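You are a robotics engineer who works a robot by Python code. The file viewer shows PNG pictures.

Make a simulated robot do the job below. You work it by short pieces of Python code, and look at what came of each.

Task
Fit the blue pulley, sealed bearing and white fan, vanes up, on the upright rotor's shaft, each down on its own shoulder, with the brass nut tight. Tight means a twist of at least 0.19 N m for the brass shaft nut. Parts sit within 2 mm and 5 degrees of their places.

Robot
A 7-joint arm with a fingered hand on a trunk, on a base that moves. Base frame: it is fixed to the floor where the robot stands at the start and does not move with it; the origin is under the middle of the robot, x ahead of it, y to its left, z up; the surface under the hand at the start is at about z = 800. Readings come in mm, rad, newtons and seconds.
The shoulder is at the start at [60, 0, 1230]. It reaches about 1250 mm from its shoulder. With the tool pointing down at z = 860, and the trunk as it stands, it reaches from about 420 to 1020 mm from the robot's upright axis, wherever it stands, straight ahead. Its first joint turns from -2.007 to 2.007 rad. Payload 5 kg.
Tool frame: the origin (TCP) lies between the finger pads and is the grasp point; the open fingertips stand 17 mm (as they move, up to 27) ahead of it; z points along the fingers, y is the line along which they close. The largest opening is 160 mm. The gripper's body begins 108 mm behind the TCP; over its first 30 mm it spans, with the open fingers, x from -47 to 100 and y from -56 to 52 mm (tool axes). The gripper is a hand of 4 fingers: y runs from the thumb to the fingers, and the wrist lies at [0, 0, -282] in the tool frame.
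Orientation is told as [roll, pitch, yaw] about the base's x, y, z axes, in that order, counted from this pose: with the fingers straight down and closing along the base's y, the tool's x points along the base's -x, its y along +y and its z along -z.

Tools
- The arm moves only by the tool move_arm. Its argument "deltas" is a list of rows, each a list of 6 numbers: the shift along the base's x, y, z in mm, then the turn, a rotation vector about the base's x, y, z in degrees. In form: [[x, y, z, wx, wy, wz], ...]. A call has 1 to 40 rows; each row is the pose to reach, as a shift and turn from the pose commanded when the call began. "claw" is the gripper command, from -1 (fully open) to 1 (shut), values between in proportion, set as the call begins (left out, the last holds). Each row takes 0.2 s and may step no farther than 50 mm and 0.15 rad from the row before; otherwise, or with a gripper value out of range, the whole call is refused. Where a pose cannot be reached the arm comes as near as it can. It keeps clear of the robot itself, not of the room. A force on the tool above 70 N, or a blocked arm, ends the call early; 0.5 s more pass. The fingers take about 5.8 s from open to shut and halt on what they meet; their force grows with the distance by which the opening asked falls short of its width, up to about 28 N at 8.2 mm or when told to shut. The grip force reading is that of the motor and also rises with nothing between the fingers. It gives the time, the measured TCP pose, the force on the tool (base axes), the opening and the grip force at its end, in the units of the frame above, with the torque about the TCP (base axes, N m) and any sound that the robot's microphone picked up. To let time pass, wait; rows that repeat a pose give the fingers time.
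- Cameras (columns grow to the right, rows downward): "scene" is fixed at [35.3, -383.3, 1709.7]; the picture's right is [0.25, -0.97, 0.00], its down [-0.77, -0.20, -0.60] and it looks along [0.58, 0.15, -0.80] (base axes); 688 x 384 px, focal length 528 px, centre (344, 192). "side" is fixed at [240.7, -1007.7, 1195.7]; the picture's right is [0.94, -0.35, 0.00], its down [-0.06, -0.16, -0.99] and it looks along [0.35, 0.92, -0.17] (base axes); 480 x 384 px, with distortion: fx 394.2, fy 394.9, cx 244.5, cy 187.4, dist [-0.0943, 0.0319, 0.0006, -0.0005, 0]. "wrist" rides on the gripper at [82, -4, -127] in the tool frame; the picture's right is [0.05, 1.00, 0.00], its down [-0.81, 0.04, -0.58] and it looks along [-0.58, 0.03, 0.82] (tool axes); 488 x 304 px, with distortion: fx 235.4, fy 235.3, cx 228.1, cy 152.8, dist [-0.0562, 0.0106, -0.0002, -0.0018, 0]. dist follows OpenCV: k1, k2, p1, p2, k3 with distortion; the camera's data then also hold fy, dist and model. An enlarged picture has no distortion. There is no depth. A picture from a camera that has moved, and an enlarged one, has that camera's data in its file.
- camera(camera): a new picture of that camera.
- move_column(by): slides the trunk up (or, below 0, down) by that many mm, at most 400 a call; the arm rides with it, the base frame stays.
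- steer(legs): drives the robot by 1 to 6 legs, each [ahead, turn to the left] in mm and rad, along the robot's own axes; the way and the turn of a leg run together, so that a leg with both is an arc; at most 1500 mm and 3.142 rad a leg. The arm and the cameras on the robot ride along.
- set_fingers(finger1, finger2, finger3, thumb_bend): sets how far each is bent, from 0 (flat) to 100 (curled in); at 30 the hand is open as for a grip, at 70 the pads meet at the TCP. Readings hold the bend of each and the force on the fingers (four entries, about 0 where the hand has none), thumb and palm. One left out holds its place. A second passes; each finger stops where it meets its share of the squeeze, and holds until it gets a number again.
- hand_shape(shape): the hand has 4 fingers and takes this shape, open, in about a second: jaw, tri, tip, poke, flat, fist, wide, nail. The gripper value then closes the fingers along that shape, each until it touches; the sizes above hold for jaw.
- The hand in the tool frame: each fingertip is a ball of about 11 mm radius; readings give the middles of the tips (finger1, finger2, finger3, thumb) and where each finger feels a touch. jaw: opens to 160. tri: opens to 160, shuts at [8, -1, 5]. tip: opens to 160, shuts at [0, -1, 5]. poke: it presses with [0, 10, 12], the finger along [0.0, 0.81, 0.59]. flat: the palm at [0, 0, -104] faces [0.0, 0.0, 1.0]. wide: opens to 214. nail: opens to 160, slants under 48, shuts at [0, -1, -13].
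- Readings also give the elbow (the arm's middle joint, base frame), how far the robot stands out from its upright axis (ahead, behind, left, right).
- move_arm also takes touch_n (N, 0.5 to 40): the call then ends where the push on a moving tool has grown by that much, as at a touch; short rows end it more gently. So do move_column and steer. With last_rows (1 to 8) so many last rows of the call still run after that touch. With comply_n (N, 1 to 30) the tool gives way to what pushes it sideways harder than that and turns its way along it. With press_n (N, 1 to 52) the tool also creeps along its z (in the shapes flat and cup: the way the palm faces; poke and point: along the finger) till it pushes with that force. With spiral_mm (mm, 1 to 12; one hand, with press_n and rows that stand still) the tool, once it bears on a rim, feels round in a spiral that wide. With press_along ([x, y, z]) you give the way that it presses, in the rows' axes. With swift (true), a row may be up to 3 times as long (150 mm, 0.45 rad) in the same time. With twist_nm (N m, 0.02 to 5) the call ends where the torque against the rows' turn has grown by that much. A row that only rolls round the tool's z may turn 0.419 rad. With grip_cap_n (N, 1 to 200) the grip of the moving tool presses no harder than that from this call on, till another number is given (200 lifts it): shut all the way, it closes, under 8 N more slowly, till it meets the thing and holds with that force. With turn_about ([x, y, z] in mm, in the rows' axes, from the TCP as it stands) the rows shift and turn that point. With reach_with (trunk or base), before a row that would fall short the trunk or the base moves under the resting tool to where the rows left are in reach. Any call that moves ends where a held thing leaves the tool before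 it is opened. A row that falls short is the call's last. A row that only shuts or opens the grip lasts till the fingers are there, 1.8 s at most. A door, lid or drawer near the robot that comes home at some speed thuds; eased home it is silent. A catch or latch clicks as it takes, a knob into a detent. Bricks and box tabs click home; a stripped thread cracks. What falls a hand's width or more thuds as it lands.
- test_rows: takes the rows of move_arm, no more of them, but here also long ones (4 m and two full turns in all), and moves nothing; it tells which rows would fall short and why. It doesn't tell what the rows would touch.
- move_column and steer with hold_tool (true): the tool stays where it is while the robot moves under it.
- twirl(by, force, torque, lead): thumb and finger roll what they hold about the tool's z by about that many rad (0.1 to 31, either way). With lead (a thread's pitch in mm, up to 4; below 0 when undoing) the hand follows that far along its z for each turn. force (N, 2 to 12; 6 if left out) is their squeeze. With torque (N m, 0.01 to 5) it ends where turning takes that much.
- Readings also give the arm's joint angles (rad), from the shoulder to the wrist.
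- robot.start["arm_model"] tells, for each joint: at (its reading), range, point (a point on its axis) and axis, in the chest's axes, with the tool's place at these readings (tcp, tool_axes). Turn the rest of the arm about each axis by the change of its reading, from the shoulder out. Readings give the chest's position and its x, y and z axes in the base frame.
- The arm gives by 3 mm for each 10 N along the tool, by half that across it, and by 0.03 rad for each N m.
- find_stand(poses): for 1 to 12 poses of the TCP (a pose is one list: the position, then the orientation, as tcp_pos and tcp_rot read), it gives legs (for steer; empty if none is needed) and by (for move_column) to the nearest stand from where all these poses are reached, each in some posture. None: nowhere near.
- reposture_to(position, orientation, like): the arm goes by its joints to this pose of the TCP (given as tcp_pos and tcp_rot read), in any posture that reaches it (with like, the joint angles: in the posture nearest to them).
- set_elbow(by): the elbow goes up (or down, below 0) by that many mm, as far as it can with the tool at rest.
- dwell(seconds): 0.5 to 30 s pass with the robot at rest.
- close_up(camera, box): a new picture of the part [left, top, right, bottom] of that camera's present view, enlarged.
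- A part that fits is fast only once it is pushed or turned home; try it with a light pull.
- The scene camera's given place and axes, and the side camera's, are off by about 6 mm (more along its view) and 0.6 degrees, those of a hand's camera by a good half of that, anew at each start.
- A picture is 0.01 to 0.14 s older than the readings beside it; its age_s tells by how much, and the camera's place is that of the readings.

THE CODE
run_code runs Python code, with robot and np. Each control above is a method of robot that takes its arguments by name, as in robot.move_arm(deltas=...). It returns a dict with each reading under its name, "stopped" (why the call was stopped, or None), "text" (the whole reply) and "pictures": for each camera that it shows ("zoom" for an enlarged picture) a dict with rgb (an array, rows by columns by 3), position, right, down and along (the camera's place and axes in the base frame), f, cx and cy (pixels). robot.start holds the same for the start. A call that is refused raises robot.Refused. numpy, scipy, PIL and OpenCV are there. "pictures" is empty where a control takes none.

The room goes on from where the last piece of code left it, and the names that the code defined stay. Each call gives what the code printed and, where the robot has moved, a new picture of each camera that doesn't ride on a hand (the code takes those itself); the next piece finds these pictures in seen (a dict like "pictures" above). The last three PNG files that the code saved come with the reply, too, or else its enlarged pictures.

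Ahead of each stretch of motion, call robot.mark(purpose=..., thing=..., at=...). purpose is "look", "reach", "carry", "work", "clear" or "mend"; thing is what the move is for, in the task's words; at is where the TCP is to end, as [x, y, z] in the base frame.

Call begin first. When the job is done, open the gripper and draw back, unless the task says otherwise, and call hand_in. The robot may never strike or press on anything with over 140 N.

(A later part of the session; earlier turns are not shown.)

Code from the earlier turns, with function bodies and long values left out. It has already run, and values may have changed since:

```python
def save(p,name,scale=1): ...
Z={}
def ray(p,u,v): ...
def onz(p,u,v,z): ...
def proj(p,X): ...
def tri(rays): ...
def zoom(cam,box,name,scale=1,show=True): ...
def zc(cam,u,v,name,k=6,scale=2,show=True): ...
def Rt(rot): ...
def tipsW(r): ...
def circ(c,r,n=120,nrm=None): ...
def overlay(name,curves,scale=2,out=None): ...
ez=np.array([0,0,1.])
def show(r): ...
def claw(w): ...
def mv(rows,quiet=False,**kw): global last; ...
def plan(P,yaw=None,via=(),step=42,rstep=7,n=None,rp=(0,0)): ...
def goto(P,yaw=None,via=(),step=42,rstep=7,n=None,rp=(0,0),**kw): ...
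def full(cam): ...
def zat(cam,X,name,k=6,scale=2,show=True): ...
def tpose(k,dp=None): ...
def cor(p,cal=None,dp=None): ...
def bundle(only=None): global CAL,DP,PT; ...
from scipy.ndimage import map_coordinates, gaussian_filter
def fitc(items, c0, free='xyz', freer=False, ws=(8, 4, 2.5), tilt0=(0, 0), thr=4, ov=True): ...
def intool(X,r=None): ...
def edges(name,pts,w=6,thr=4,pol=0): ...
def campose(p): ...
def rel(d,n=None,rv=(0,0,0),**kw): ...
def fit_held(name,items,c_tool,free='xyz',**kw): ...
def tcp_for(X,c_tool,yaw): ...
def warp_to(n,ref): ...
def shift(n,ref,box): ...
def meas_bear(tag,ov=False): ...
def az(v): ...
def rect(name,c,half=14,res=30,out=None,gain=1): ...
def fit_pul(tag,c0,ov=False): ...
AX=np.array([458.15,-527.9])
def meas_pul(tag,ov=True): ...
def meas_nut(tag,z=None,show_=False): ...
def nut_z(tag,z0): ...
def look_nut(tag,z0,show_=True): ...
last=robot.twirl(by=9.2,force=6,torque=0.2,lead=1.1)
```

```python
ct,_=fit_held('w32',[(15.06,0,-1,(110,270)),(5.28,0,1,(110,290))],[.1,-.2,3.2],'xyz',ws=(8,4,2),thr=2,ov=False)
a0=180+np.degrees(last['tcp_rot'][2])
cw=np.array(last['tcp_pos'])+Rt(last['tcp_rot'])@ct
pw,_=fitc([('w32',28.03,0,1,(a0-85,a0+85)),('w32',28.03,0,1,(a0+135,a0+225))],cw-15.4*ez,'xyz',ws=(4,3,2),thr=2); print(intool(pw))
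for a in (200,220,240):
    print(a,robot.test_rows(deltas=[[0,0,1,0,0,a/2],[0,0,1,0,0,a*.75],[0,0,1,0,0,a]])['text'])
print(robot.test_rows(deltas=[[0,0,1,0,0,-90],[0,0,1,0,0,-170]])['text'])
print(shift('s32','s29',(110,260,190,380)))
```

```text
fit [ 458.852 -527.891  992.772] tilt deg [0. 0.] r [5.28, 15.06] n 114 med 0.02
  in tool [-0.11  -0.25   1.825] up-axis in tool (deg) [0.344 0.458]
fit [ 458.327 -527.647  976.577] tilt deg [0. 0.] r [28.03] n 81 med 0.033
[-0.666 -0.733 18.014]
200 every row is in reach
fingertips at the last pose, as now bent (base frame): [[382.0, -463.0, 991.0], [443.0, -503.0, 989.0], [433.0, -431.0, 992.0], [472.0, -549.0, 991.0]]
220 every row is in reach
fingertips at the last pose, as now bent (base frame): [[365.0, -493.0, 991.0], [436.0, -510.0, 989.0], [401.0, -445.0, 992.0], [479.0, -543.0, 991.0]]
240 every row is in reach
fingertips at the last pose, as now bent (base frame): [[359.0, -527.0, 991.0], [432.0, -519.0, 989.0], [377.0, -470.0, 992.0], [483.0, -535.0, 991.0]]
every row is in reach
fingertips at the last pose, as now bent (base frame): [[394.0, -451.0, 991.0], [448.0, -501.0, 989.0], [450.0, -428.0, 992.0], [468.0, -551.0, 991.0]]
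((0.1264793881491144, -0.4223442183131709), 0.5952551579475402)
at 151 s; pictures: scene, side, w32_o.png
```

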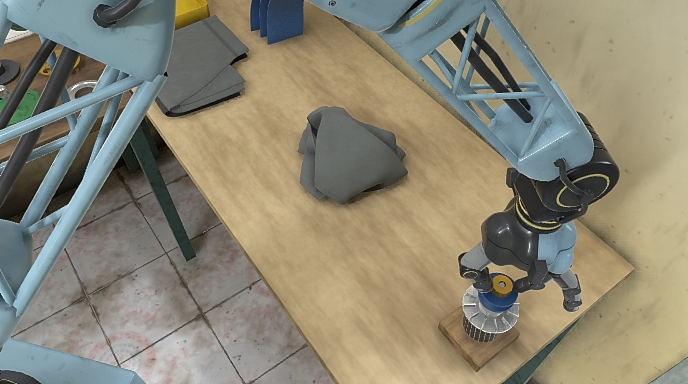

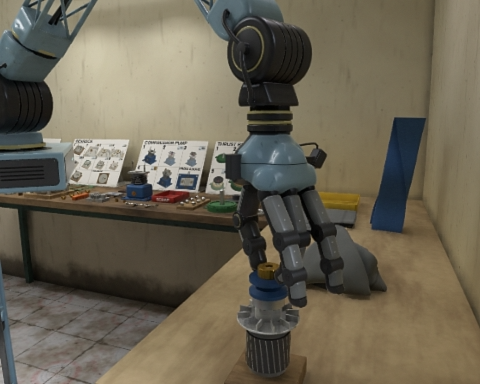

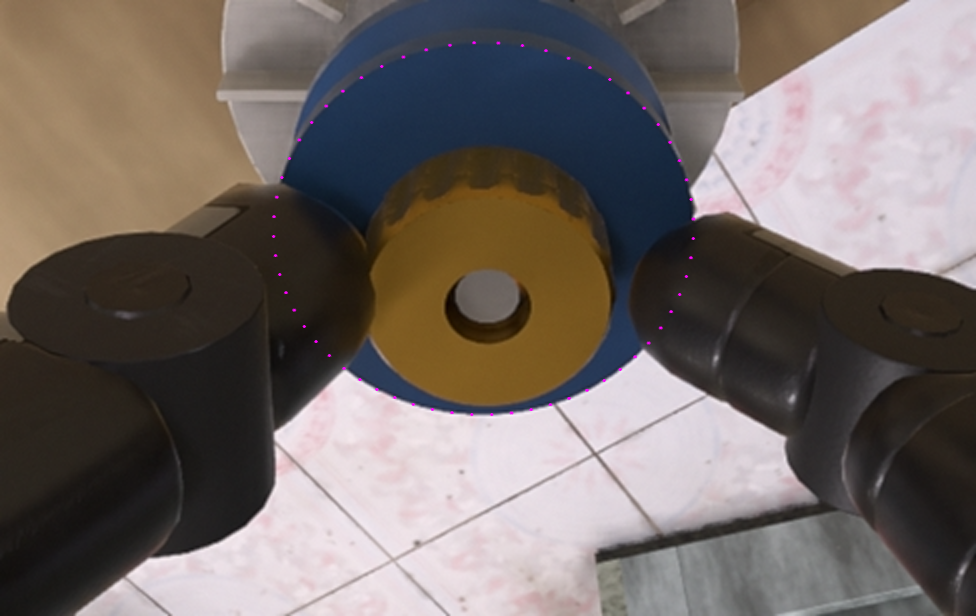

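```python
def axis_tool(tag,zp=19.4):
    zat('wrist',[AX[0],AX[1],988],'w'+tag,k=2.6,show=False)
    a0=180+np.degrees(last['tcp_rot'][2])
    c0=np.array(last['tcp_pos'])+Rt(last['tcp_rot'])@np.array([0,-.3,zp])
    pw,_=fitc([('w'+tag,28.03,0,1,(a0-88,a0-62)),('w'+tag,28.03,0,1,(a0+55,a0+70)),('w'+tag,28.03,0,1,(a0+135,a0+225))],c0,'xyz',ws=(9,5),thr=2,ov=False)
    pw,_=fitc([('w'+tag,28.03,0,1,(a0-85,a0+70)),('w'+tag,28.03,0,1,(a0+135,a0+225))],pw,'xyz',ws=(3,2,2),thr=2)
    print('pulley top in tool',intool(pw)); return intool(pw)
robot.mark(purpose='mend',thing='brass nut',at=[458.7,-527.9,996])
r=mv([[-.3,.1,.4,0,0,0],[-.4,.2,1.4,0,0,0],[-.4,.2,1.4,0,0,0]],claw=claw(37),quiet=True); show(r)
at=axis_tool('33')
```

```text
{'t': 152.6, 'stopped': None, 'tcp_pos': [459.2, -525.9, 995.8], 'tcp_rot': [0.003, 0.006, -2.923], 'ft_force': [-0.3, -0.1, 0.6], 'ft_torque': [0.0, 0.0, 0.01], 'width': 36.0, 'grasp_force': 0.0, 'fingertips': [[30.1, 123.1, -13.2], [-0.1, 29.2, 7.0], [-29.9, 121.8, -11.4], [0.2, -31.5, 4.0]], 'finger forces': [0.0, 0.0, 0.1, 0.0, 0.0, 0.0]}
fit [ 459.565 -525.157  976.826] tilt deg [0. 0.] r [28.03] n 43 med 0.02
fit [ 459.327 -525.24   976.498] tilt deg [0. 0.] r [28.03] n 73 med 0.022
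pulley top in tool [ 0.151 -0.674 19.301]
at 153 s; pictures: scene, side, w33_o.png
```

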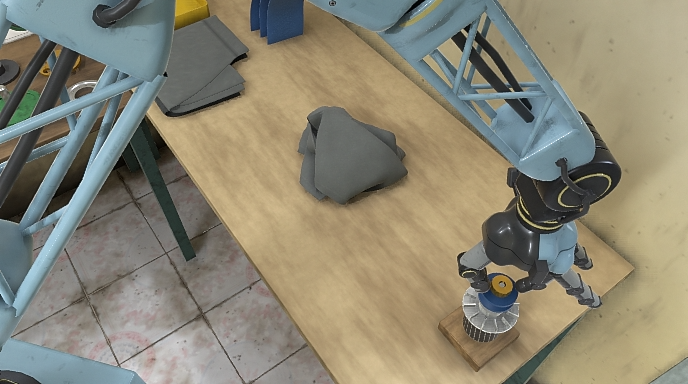

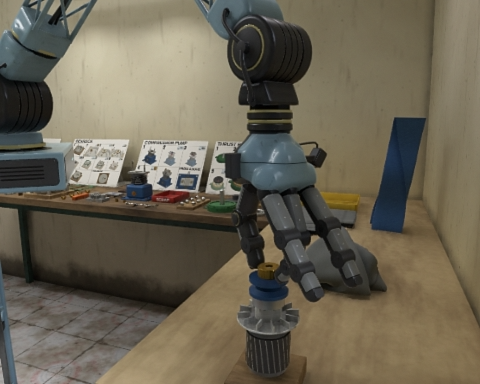

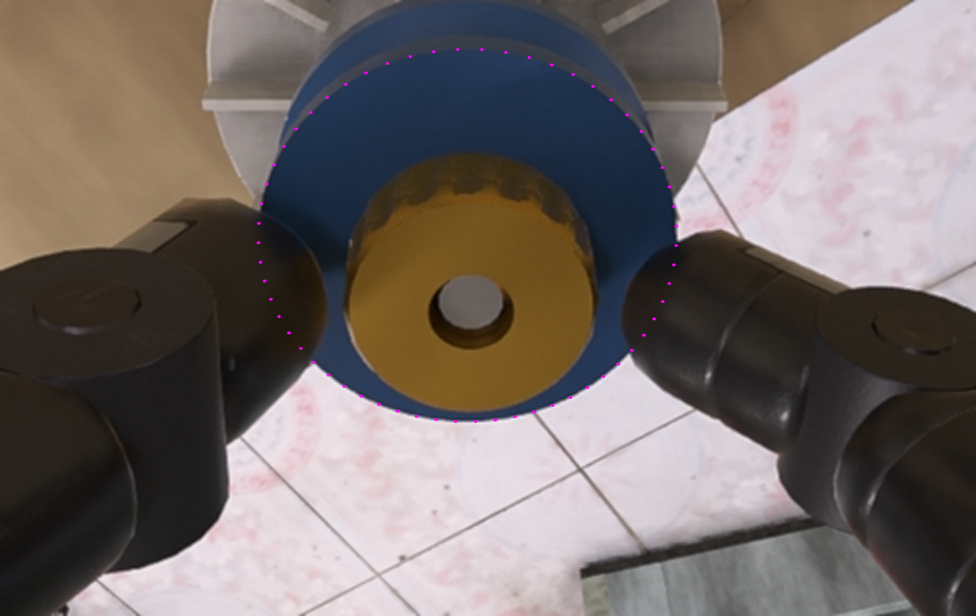

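```python
robot.mark(purpose='work',thing='brass nut',at=[459,-527,996])
r=mv([[0]*6],claw=1,grip_cap_n=8,quiet=True); show(r); print(r.get('touch'))
if r['width']<30 and r['fingertips'][1][1]<25.5:
    ax=[float(a) for a in Rt(last['tcp_rot'])@np.array([at[0],at[1],0])]
    r=mv([[0,0,0,0,0,-140*i/17] for i in range(1,18)],twist_nm=0.15,turn_about=ax)
z=look_nut('34',991)
```

```text
{'t': 153.9, 'stopped': None, 'tcp_pos': [459.2, -525.8, 995.5], 'tcp_rot': [0.003, 0.006, -2.923], 'ft_force': [0.0, 0.2, 0.0], 'ft_torque': [0.02, 0.0, -0.01], 'width': 27.1, 'grasp_force': 8.1, 'fingertips': [[29.8, 112.4, -6.5], [0.1, 23.7, 6.2], [-29.7, 112.6, -5.6], [-1.1, -26.4, 4.2]], 'finger forces': [0.0, 6.5, 0.0, 0.1, 6.8, 0.1]}
[None, [-0.6, 14.9, 6.2], None, [1.7, -16.6, 4.0]]
t: 157.7
tcp_pos: [458.4, -526.1, 996.1]
tcp_rot: [0.008, 0.007, 0.911]
ft_force: [3.6, -0.6, -0.2]
ft_torque: [0.0, -0.05, 0.04]
width: 26.2
grasp_force: 8.3
shape: tip
bend: [27.0, 64.0, 27.0, 63.0]
finger forces: [0.0, 5.7, 0.1, 0.1, 8.5, 0.1]
fingertips: [[29.7, 94.1, 5.2], [-0.8, 23.0, 6.2], [-29.3, 93.5, 3.9], [-0.2, -27.4, 3.5]]
touch: [-, [-1.0, 15.1, 6.2], -, [0.9, -17.2, 4.2]]
joint angles: [0.309, 0.836, -0.855, 1.808, 0.794, 0.887, 2.26]
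elbow: [421.5, -150.7, 1543.5]
joints allow a turn about the tool's z of: [1.047, -6.283]
trunk travel left (down, up): [-586.0, 404.0]
robot x, y, heading: [-0.2, 1.1, -0.002]
stands out: [532.0, 310.0, 350.0, 619.0]
chest position: [0.0, -0.2, 1232.0]
chest axes: [[1.0, 0.0001, -0.0001], [-0.0001, 1.0, 0.0004], [0.0001, -0.0004, 1.0]]
fit [ 458.3   -528.     990.831] tilt deg [0. 0.] r [5.28] n 119 med 0.035
at 158 s; pictures: scene, side, w34.png, d34.png, s34.png
```

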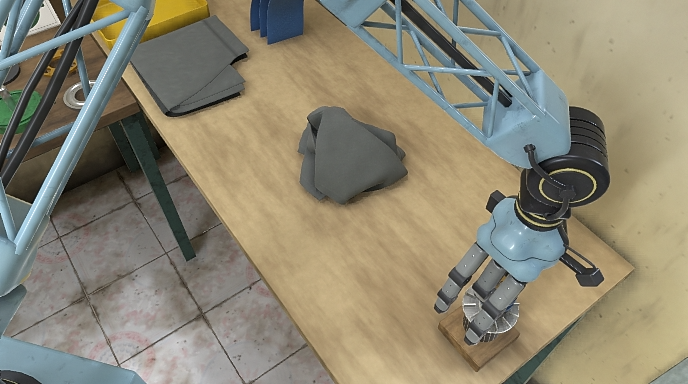

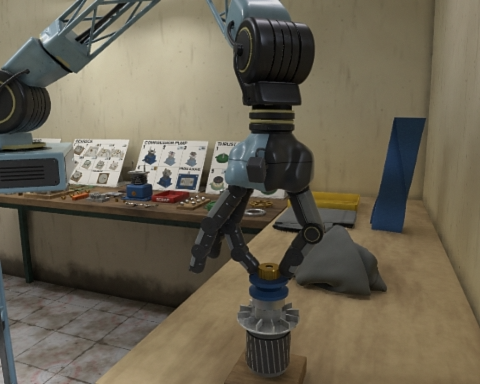

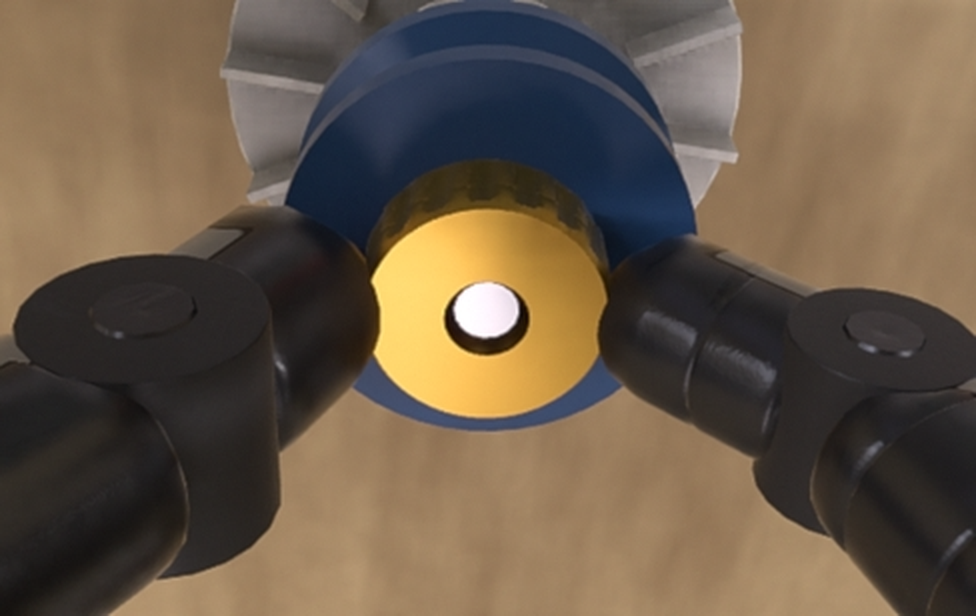

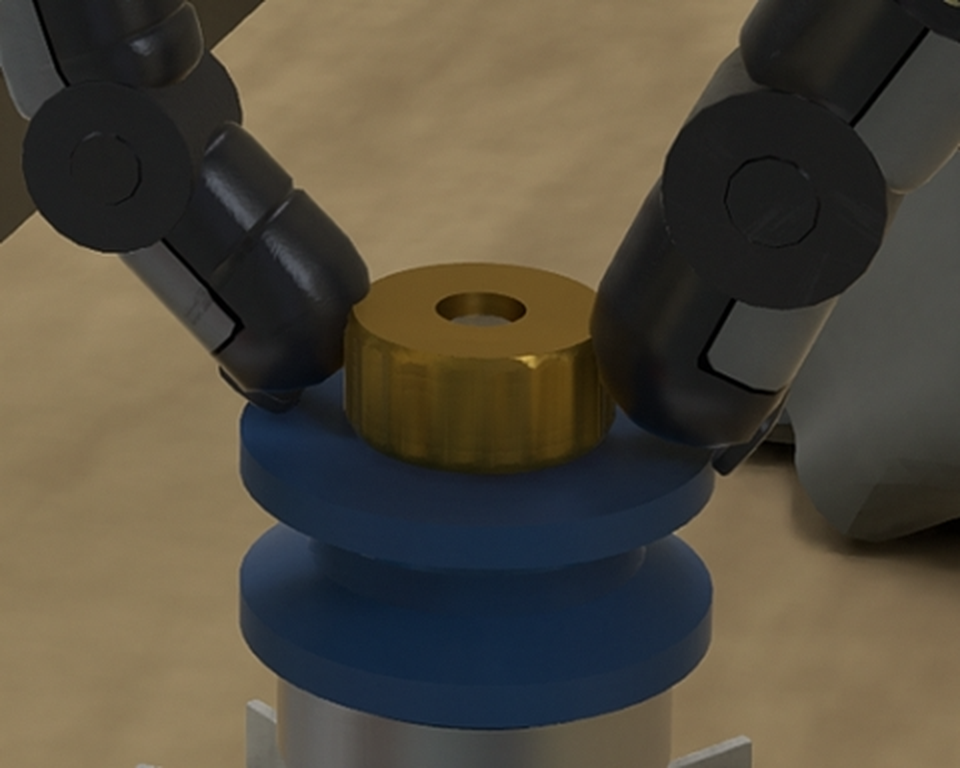

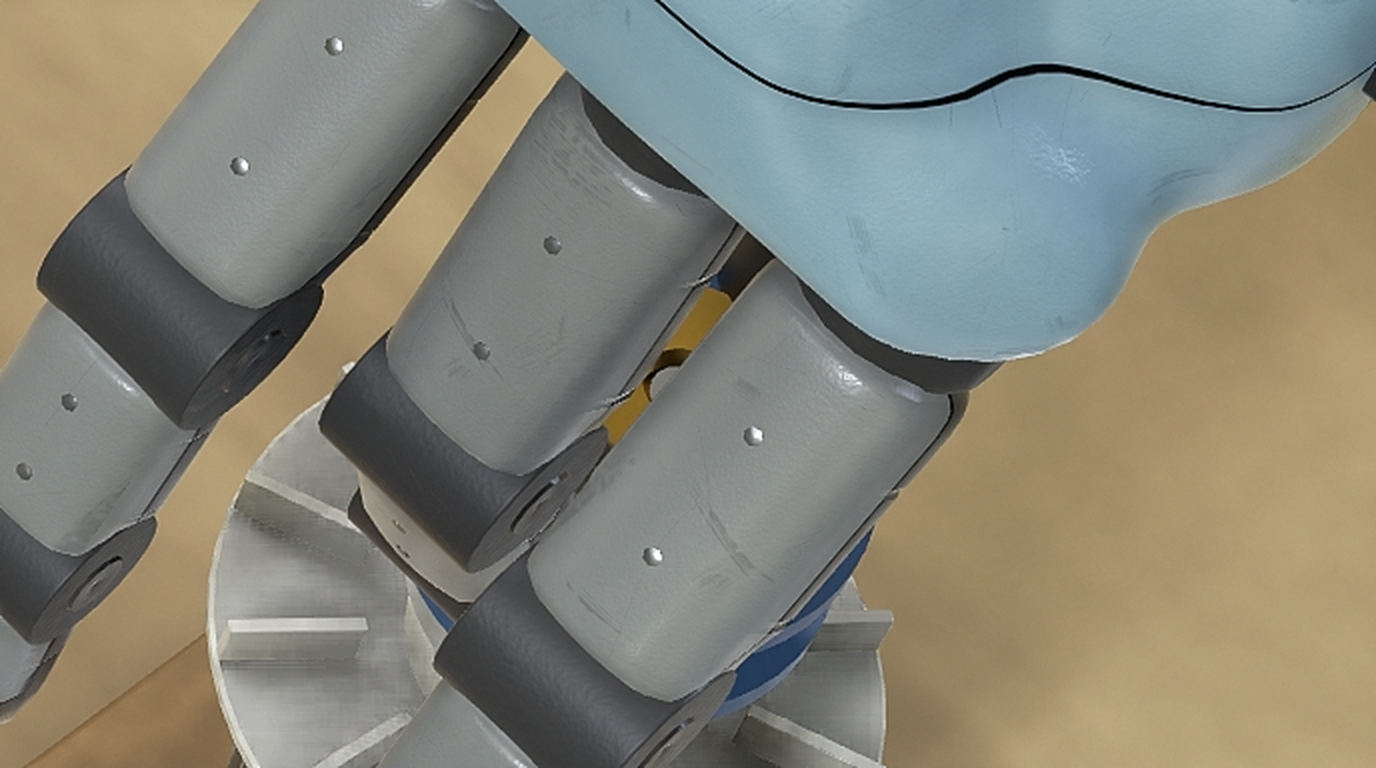

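```python
robot.mark(purpose='work',thing='brass nut',at=[459,-527,996])
ax=[float(a) for a in Rt(last['tcp_rot'])@np.array([at[0],at[1],0])]
ang=[0,0,0,0,8]+list(np.linspace(26,246,12))+[258,264]
r=mv([[.3*a/264,-.2*a/264,0,0,0,a] for a in ang],claw=claw(38),turn_about=ax,swift=True)
at=axis_tool('35')
```

```text
t: 162.8
tcp_pos: [460.2, -526.3, 995.2]
tcp_rot: [0.01, 0.007, -0.755]
ft_force: [0.6, -0.1, -0.2]
ft_torque: [0.0, -0.01, 0.03]
width: 37.1
grasp_force: 0.0
shape: tip
bend: [3.0, 61.0, 2.0, 60.0]
finger forces: [0.0, 0.0, 0.0, 0.0, 0.1, 0.0]
fingertips: [[30.0, 121.7, -12.3], [0.3, 29.1, 6.2], [-30.8, 124.8, -15.1], [0.7, -31.4, 4.1]]
joint angles: [1.127, 0.661, 0.267, 1.801, -0.236, 0.717, -1.55]
elbow: [217.7, -302.0, 1599.0]
joints allow a turn about the tool's z of: [5.585, -2.094]
trunk travel left (down, up): [-586.0, 404.0]
robot x, y, heading: [-0.2, 1.1, -0.002]
stands out: [585.0, 310.0, 350.0, 599.0]
chest position: [0.1, -0.1, 1232.0]
chest axes: [[1.0, 0.0, -0.0003], [0.0, 1.0, 0.0002], [0.0003, -0.0002, 1.0]]
fit [ 459.646 -526.777  975.898] tilt deg [0. 0.] r [28.03] n 42 med 0.014
fit [ 459.624 -526.742  975.949] tilt deg [0. 0.] r [28.03] n 81 med 0.016
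pulley top in tool [-0.018 -0.909 19.243]
at 163 s; pictures: scene, side, w35_o.png
```

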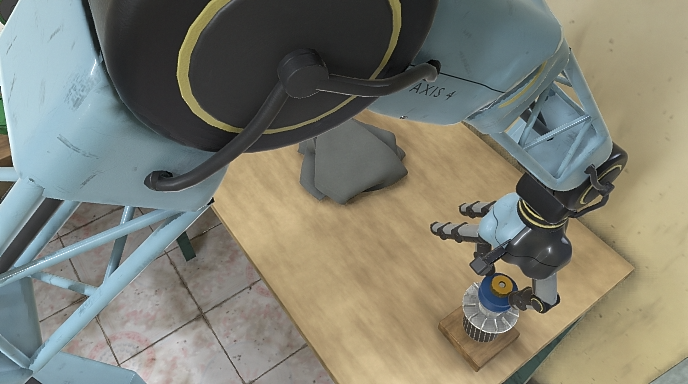

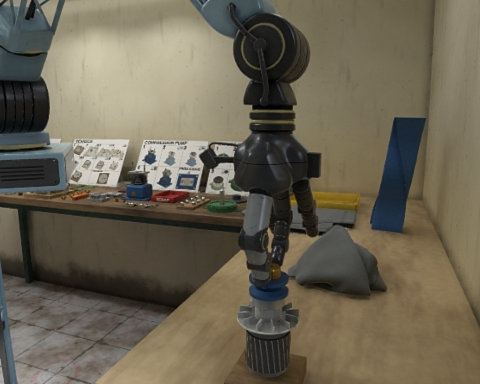

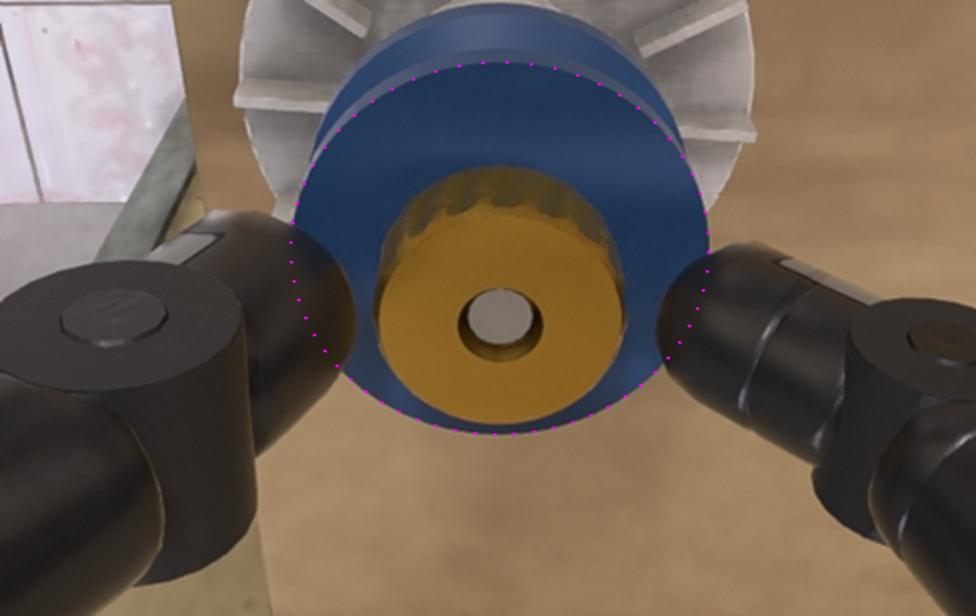

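```python
r=mv([[0]*6],claw=1,grip_cap_n=16,quiet=True); show(r); print(r.get('touch'))
if r['width']<30 and r['fingertips'][1][1]<25.5:
    ax=[float(a) for a in Rt(last['tcp_rot'])@np.array([at[0],at[1],0])]
    ang=[8.3*i for i in range(1,19)]; ang+=[ang[-1]+4*i for i in range(1,23)]
    r=mv([[0,0,0,0,0,-a] for a in ang],twist_nm=0.12,turn_about=ax)
z=look_nut('36',990)
```

```text
{'t': 164.1, 'stopped': None, 'tcp_pos': [460.1, -526.2, 994.9], 'tcp_rot': [0.012, 0.007, -0.759], 'ft_force': [0.7, 0.4, -1.1], 'ft_torque': [0.0, 0.03, 0.04], 'width': 28.0, 'grasp_force': 16.5, 'fingertips': [[29.8, 107.5, -0.8], [0.2, 22.8, 6.4], [-30.4, 113.0, -6.0], [-0.3, -26.7, 3.9]], 'finger forces': [0.0, 13.8, 0.0, 0.1, 13.3, 0.0]}
[None, [-0.8, 14.8, 5.9], None, [0.9, -16.4, 3.8]]
t: 167.8
tcp_pos: [458.5, -528.2, 996.5]
tcp_rot: [0.005, 0.01, -2.863]
ft_force: [-0.3, 0.0, 0.2]
ft_torque: [0.0, 0.01, 0.0]
width: 27.5
grasp_force: 15.9
shape: tip
bend: [16.0, 64.0, 28.0, 63.0]
finger forces: [0.0, 14.3, 0.0, 0.0, 13.8, 0.1]
fingertips: [[29.8, 107.5, -0.8], [-0.1, 22.1, 6.4], [-29.9, 94.3, 4.0], [0.0, -26.6, 3.4]]
touch: [-, [-0.7, 13.5, 5.9], -, [1.5, -16.9, 5.0]]
joint angles: [0.726, 0.656, -0.267, 1.813, 0.267, 0.698, 0.15]
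elbow: [305.1, -230.6, 1600.7]
joints allow a turn about the tool's z of: [3.491, -4.189]
trunk travel left (down, up): [-586.0, 404.0]
robot x, y, heading: [-0.2, 1.1, -0.002]
stands out: [561.0, 310.0, 350.0, 641.0]
chest position: [0.1, 0.3, 1232.0]
chest axes: [[1.0, 0.0001, -0.0003], [-0.0001, 1.0, -0.0001], [0.0003, 0.0001, 1.0]]
stopped in row 16: the torque grew by the amount asked; the commanded pose is now the measured one
fit [ 458.3 -528.   990.4] tilt deg [0. 0.] r [5.28] n 97 med 0.053
at 168 s; pictures: scene, side, w36.png, d36.png, s36.png
```

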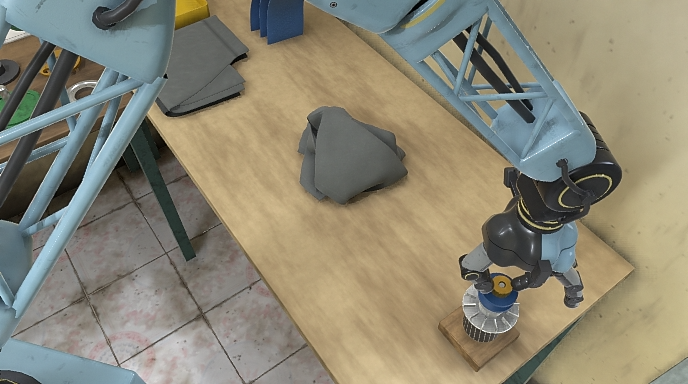

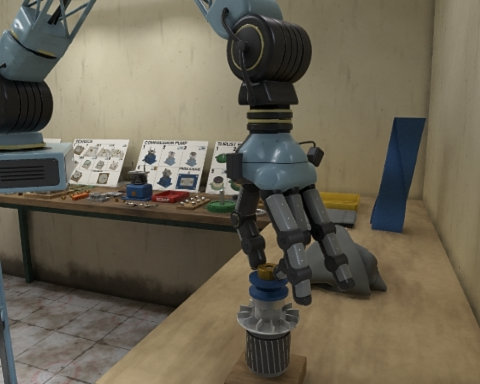

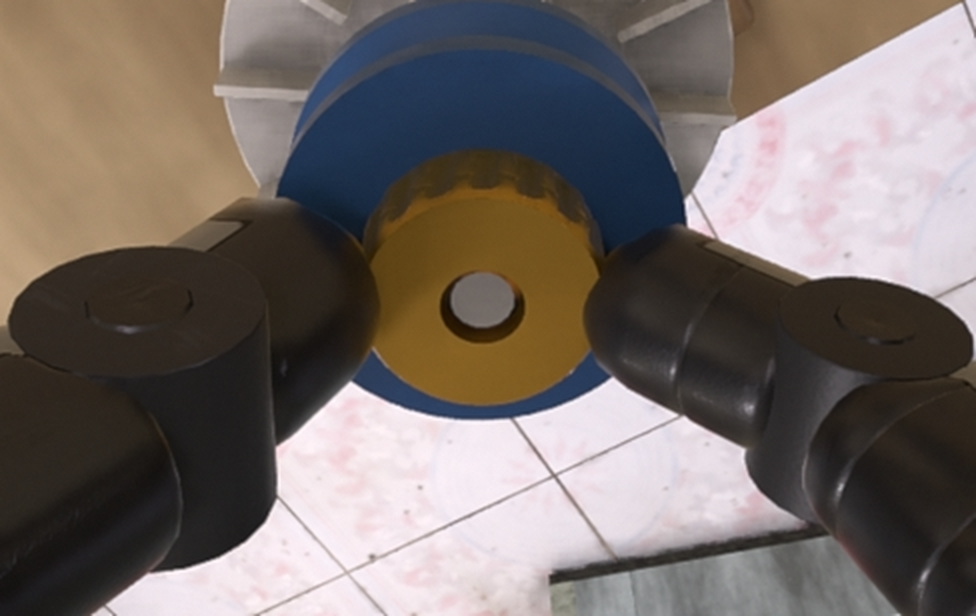

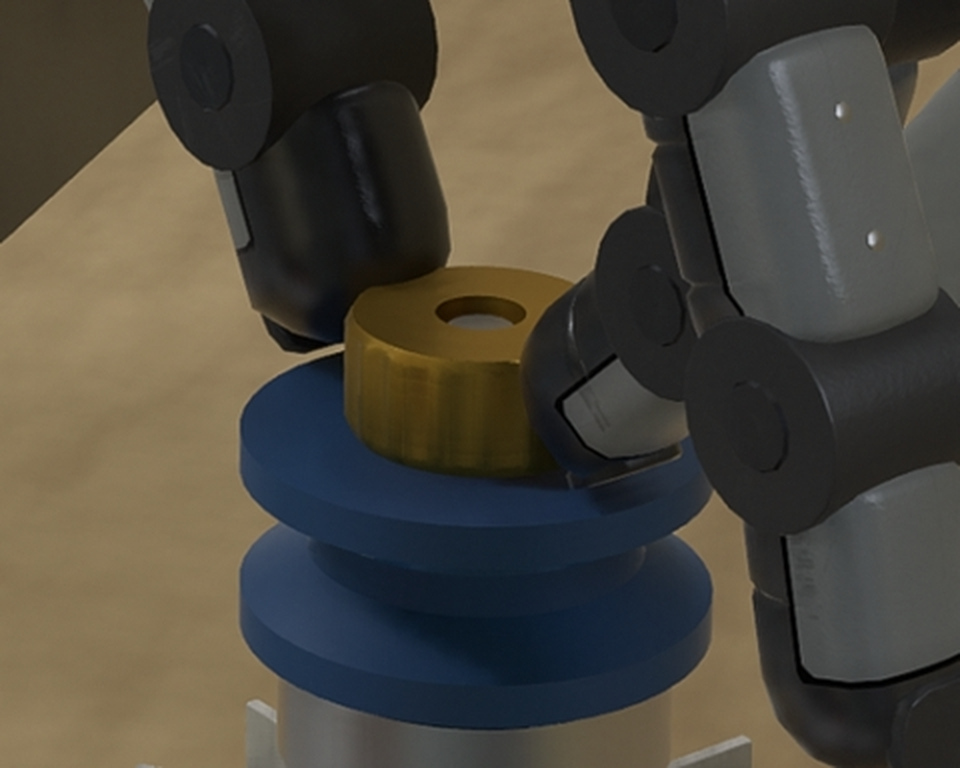

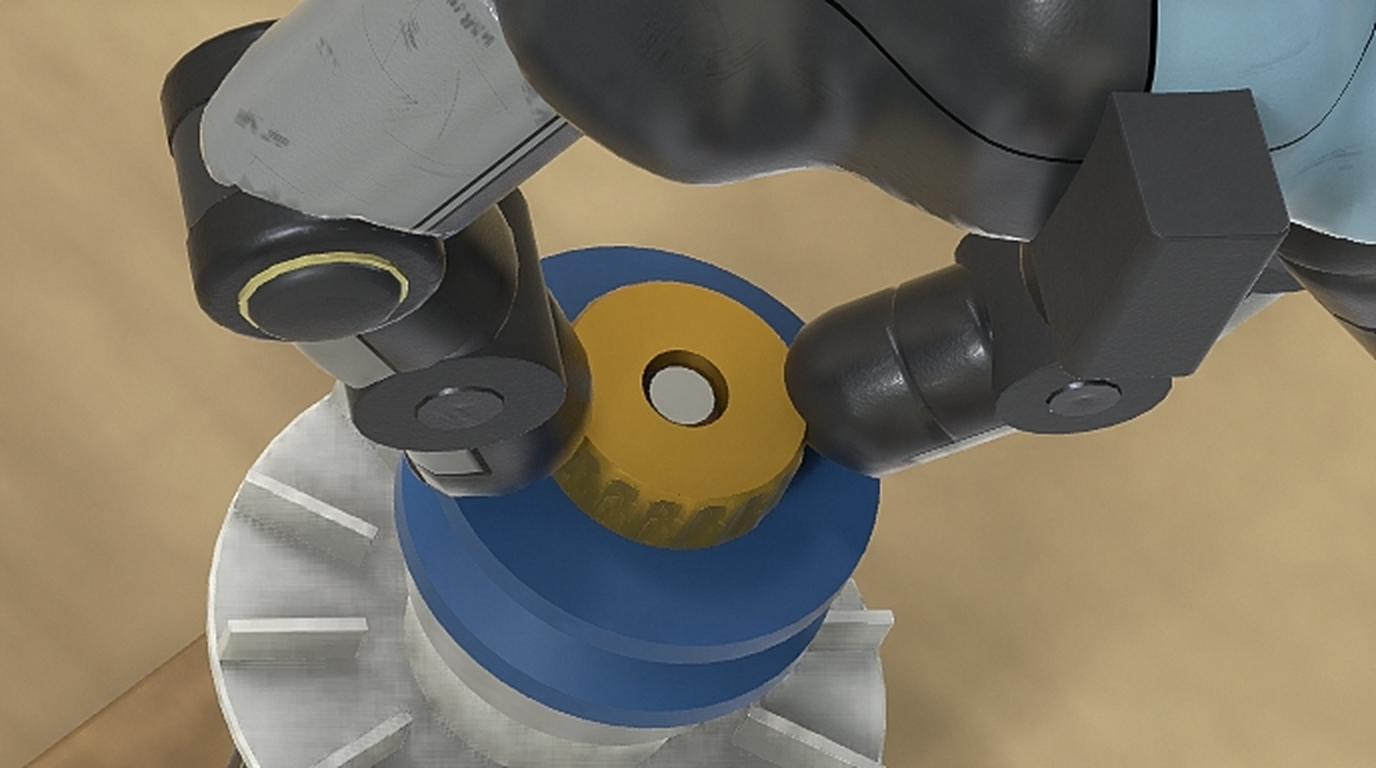

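```python
tot=0; step=3; log=[]
for i in range(14):
    ax=[float(a) for a in Rt(last['tcp_rot'])@np.array([0.2,-.9,0])]
    r=mv([[0,0,-.5 if i==0 else 0,0,0,-step]],turn_about=ax,quiet=True); tot+=step
    tz=r['ft_torque'][2]; log.append((tot,tz))
    print(round(tot,1),r['t'],r['tcp_rot'],r['ft_force'],r['ft_torque'],r['width'],r['finger forces'],r.get('touch'),r['stopped'],[l for l in r['text'].split('\n') if 'sound' in l or 'hear' in l])
    if tz>=0.26 or r['stopped'] or tot>=40: break
    prev=log[-2] if i else (0,0); k=max((tz-prev[1])/(tot-prev[0]),0.008)
    step=float(np.clip((0.28-tz)/k*.7,1,5))
z=look_nut('37',990)
print(shift('s37','s36',(110,260,190,380)))
```

```text
3 168.2 [0.004, 0.01, -2.914] [-0.6, -0.5, 0.9] [0.04, 0.03, 0.21] 27.4 [0.0, 15.3, 0.1, 0.0, 15.3, 0.0] [None, [-0.9, 14.8, 6.3], None, [1.5, -17.0, 5.4]] None []
4.0 168.8 [0.003, 0.012, -2.928] [0.4, 1.2, 1.7] [0.0, 0.03, 0.25] 27.4 [0.1, 16.0, 0.0, 0.0, 16.5, 0.0] [None, [-1.3, 15.1, 5.3], None, [2.1, -17.0, 5.3]] None []
5.0 169.3 [0.009, 0.011, -2.943] [-0.8, 0.7, 2.8] [0.04, 0.01, 0.3] 27.4 [0.1, 16.4, 0.1, 0.1, 17.0, 0.1] [None, [-0.7, 15.7, 5.5], None, [2.2, -17.3, 4.6]] None []
fit [ 458.3   -528.     990.401] tilt deg [0. 0.] r [5.28] n 96 med 0.046
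((-0.010323791314107211, 0.05975700768831871), 0.9383498894174894)
at 169 s; pictures: scene, side, w37.png, d37.png, s37.png
```

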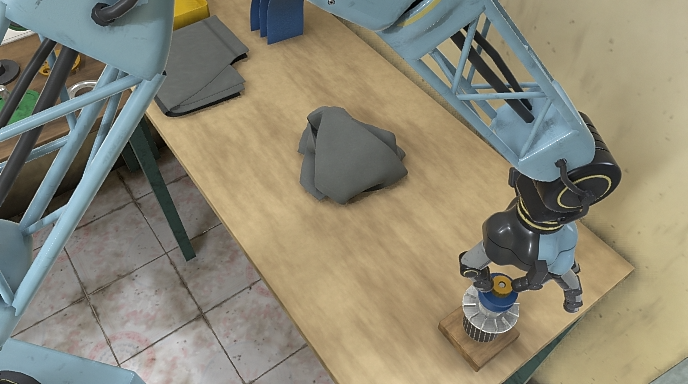

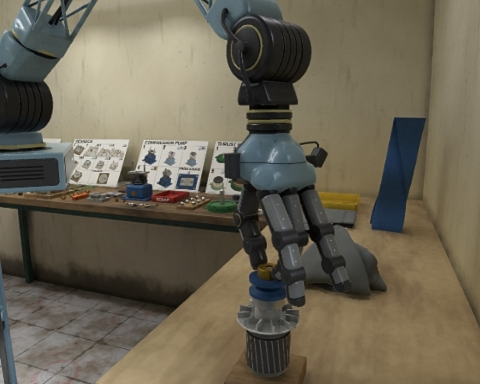

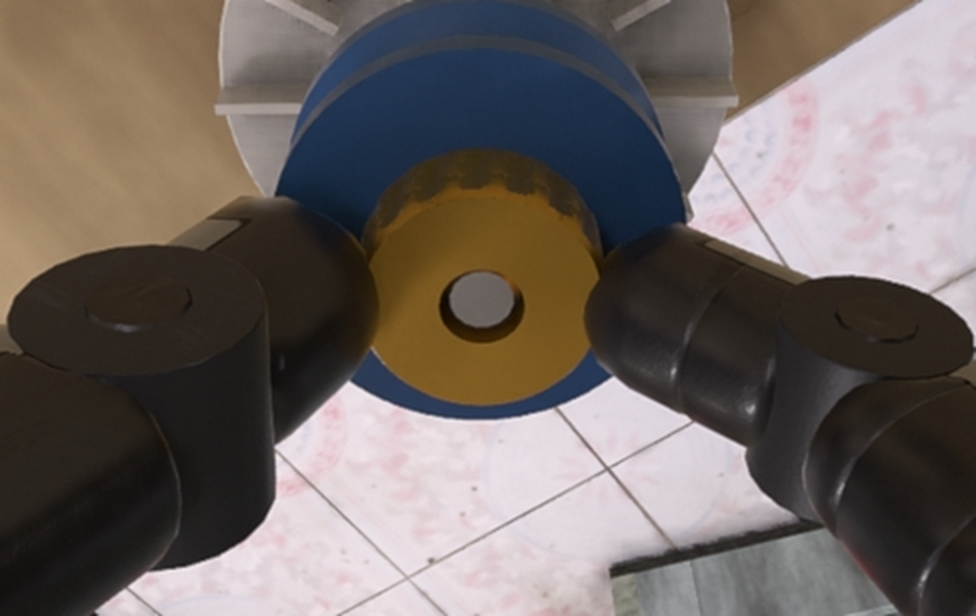

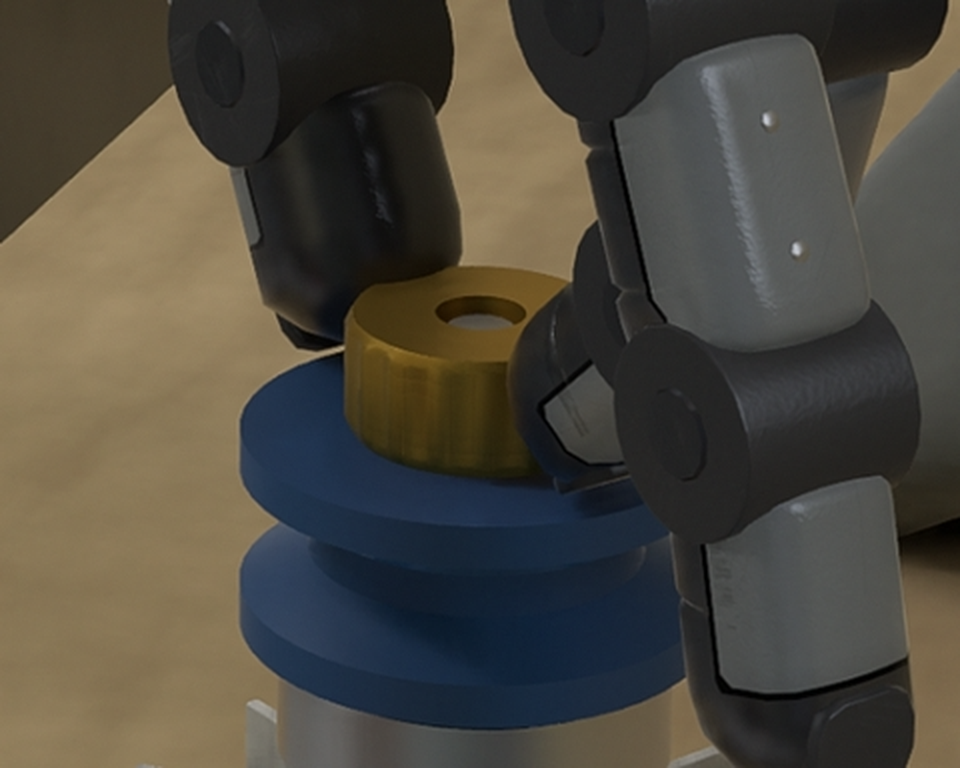

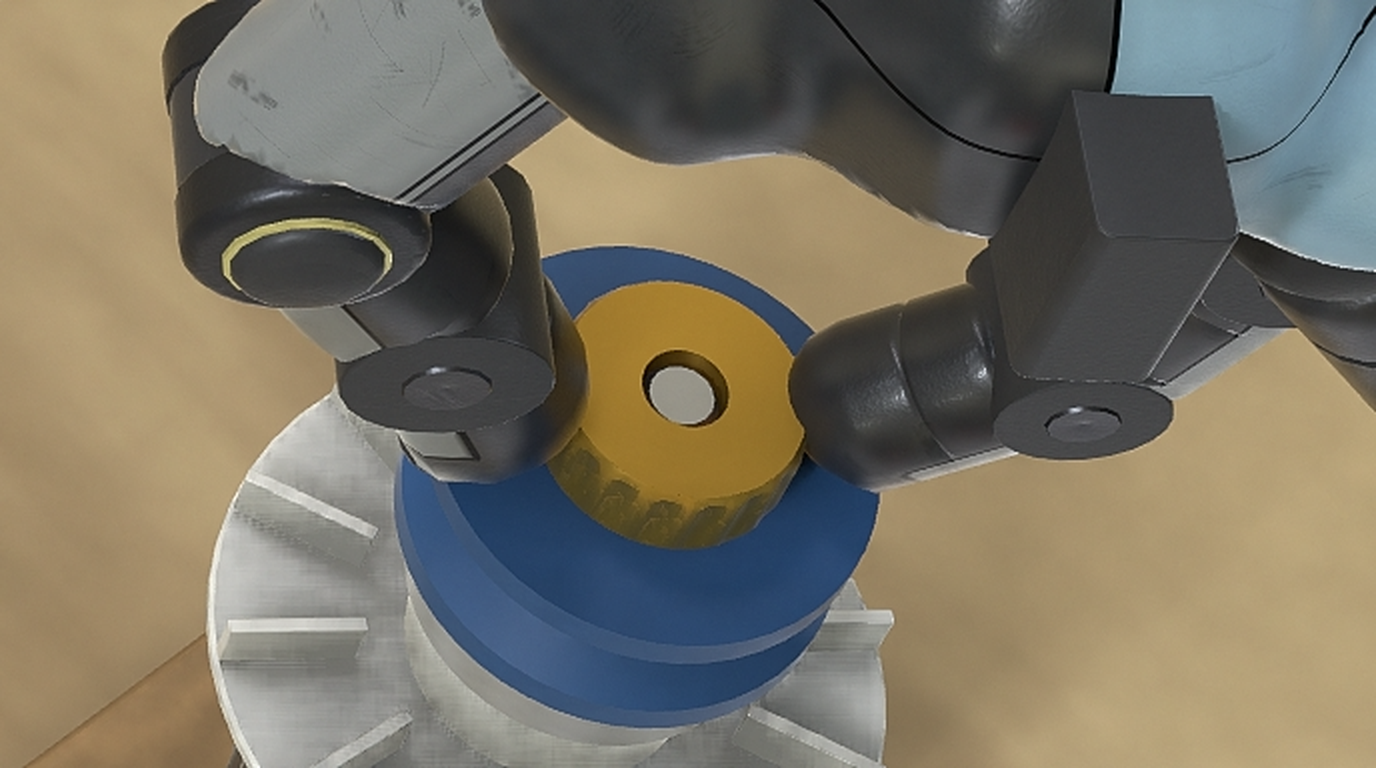

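```python
last=robot.dwell(seconds=0.5); print(last['text'])
if last['ft_torque'][2]>=0.23:
    robot.mark(purpose='clear',thing='brass nut',at=[480,-470,1160])
    r=mv([[0,0,0,0,0,0],[0,0,0,0,0,0],[0,0,.5,0,0,0],[0,0,2,0,0,0],[0,0,10,0,0,0],[0,0,30,0,0,0],[2,6,62,0,0,0],[7,20,98,0,0,0],[14,38,130,0,0,0],[19,52,153,0,0,0],[21,58,164,0,0,0]],claw=-1)
zat('side',[458,-528,955],'dF',k=4.5)
zat('scene',[458,-528,945],'sF',k=4)
zat('side',[458,-528,975],'dF2',k=6)
```

```text
t: 169.8
tcp_pos: [458.4, -528.2, 996.2]
tcp_rot: [0.009, 0.011, -2.943]
ft_force: [-0.3, 0.9, 3.3]
mean force: [-1.25, 0.72, 2.81]
ft_torque: [0.09, 0.01, 0.3]
width: 27.4
grasp_force: 16.3
shape: tip
bend: [16.0, 64.0, 28.0, 63.0]
finger forces: [0.0, 16.1, 0.1, 0.0, 17.5, 0.1]
fingertips: [[29.8, 107.5, -0.8], [-0.1, 22.1, 6.4], [-29.9, 94.3, 4.0], [0.0, -26.6, 3.4]]
touch: [-, [-1.3, 15.5, 5.7], -, [1.5, -16.6, 5.0]]
joint angles: [0.71, 0.658, -0.286, 1.817, 0.284, 0.695, 0.213]
elbow: [306.2, -229.1, 1599.0]
trunk travel left (down, up): [-586.0, 404.0]
robot x, y, heading: [-0.2, 1.1, -0.002]
stands out: [562.0, 310.0, 350.0, 643.0]
chest position: [-0.3, 0.2, 1232.1]
chest axes: [[1.0, 0.0, 0.0001], [0.0, 1.0, 0.0], [-0.0001, 0.0, 1.0]]
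t: 175.1
tcp_pos: [478.9, -468.7, 1158.2]
tcp_rot: [0.008, 0.012, -2.952]
ft_force: [-0.3, -0.5, 0.6]
ft_torque: [0.03, -0.06, -0.03]
width: 158.8
grasp_force: 0.0
shape: tip
bend: [1.0, 30.0, 1.0, 31.0]
finger forces: [0.0, 0.1, 0.0, 0.0, 0.0, 0.1]
fingertips: [[30.3, 123.8, -13.9], [-0.2, 91.5, 6.8], [-29.6, 125.2, -14.9], [0.0, -93.1, 3.0]]
joint angles: [0.56, 0.407, -0.36, 1.815, 0.182, 0.939, 0.384]
elbow: [251.9, -136.9, 1674.6]
joints allow a turn about the tool's z of: [3.316, -4.363]
trunk travel left (down, up): [-586.0, 404.0]
robot x, y, heading: [-0.2, 1.1, -0.002]
stands out: [583.0, 310.0, 350.0, 614.0]
chest position: [-0.1, 0.2, 1232.0]
chest axes: [[1.0, -0.0001, -0.0001], [0.0001, 1.0, 0.0], [0.0001, 0.0, 1.0]]
at 175 s; pictures: scene, side, dF.png, sF.png, dF2.png
```

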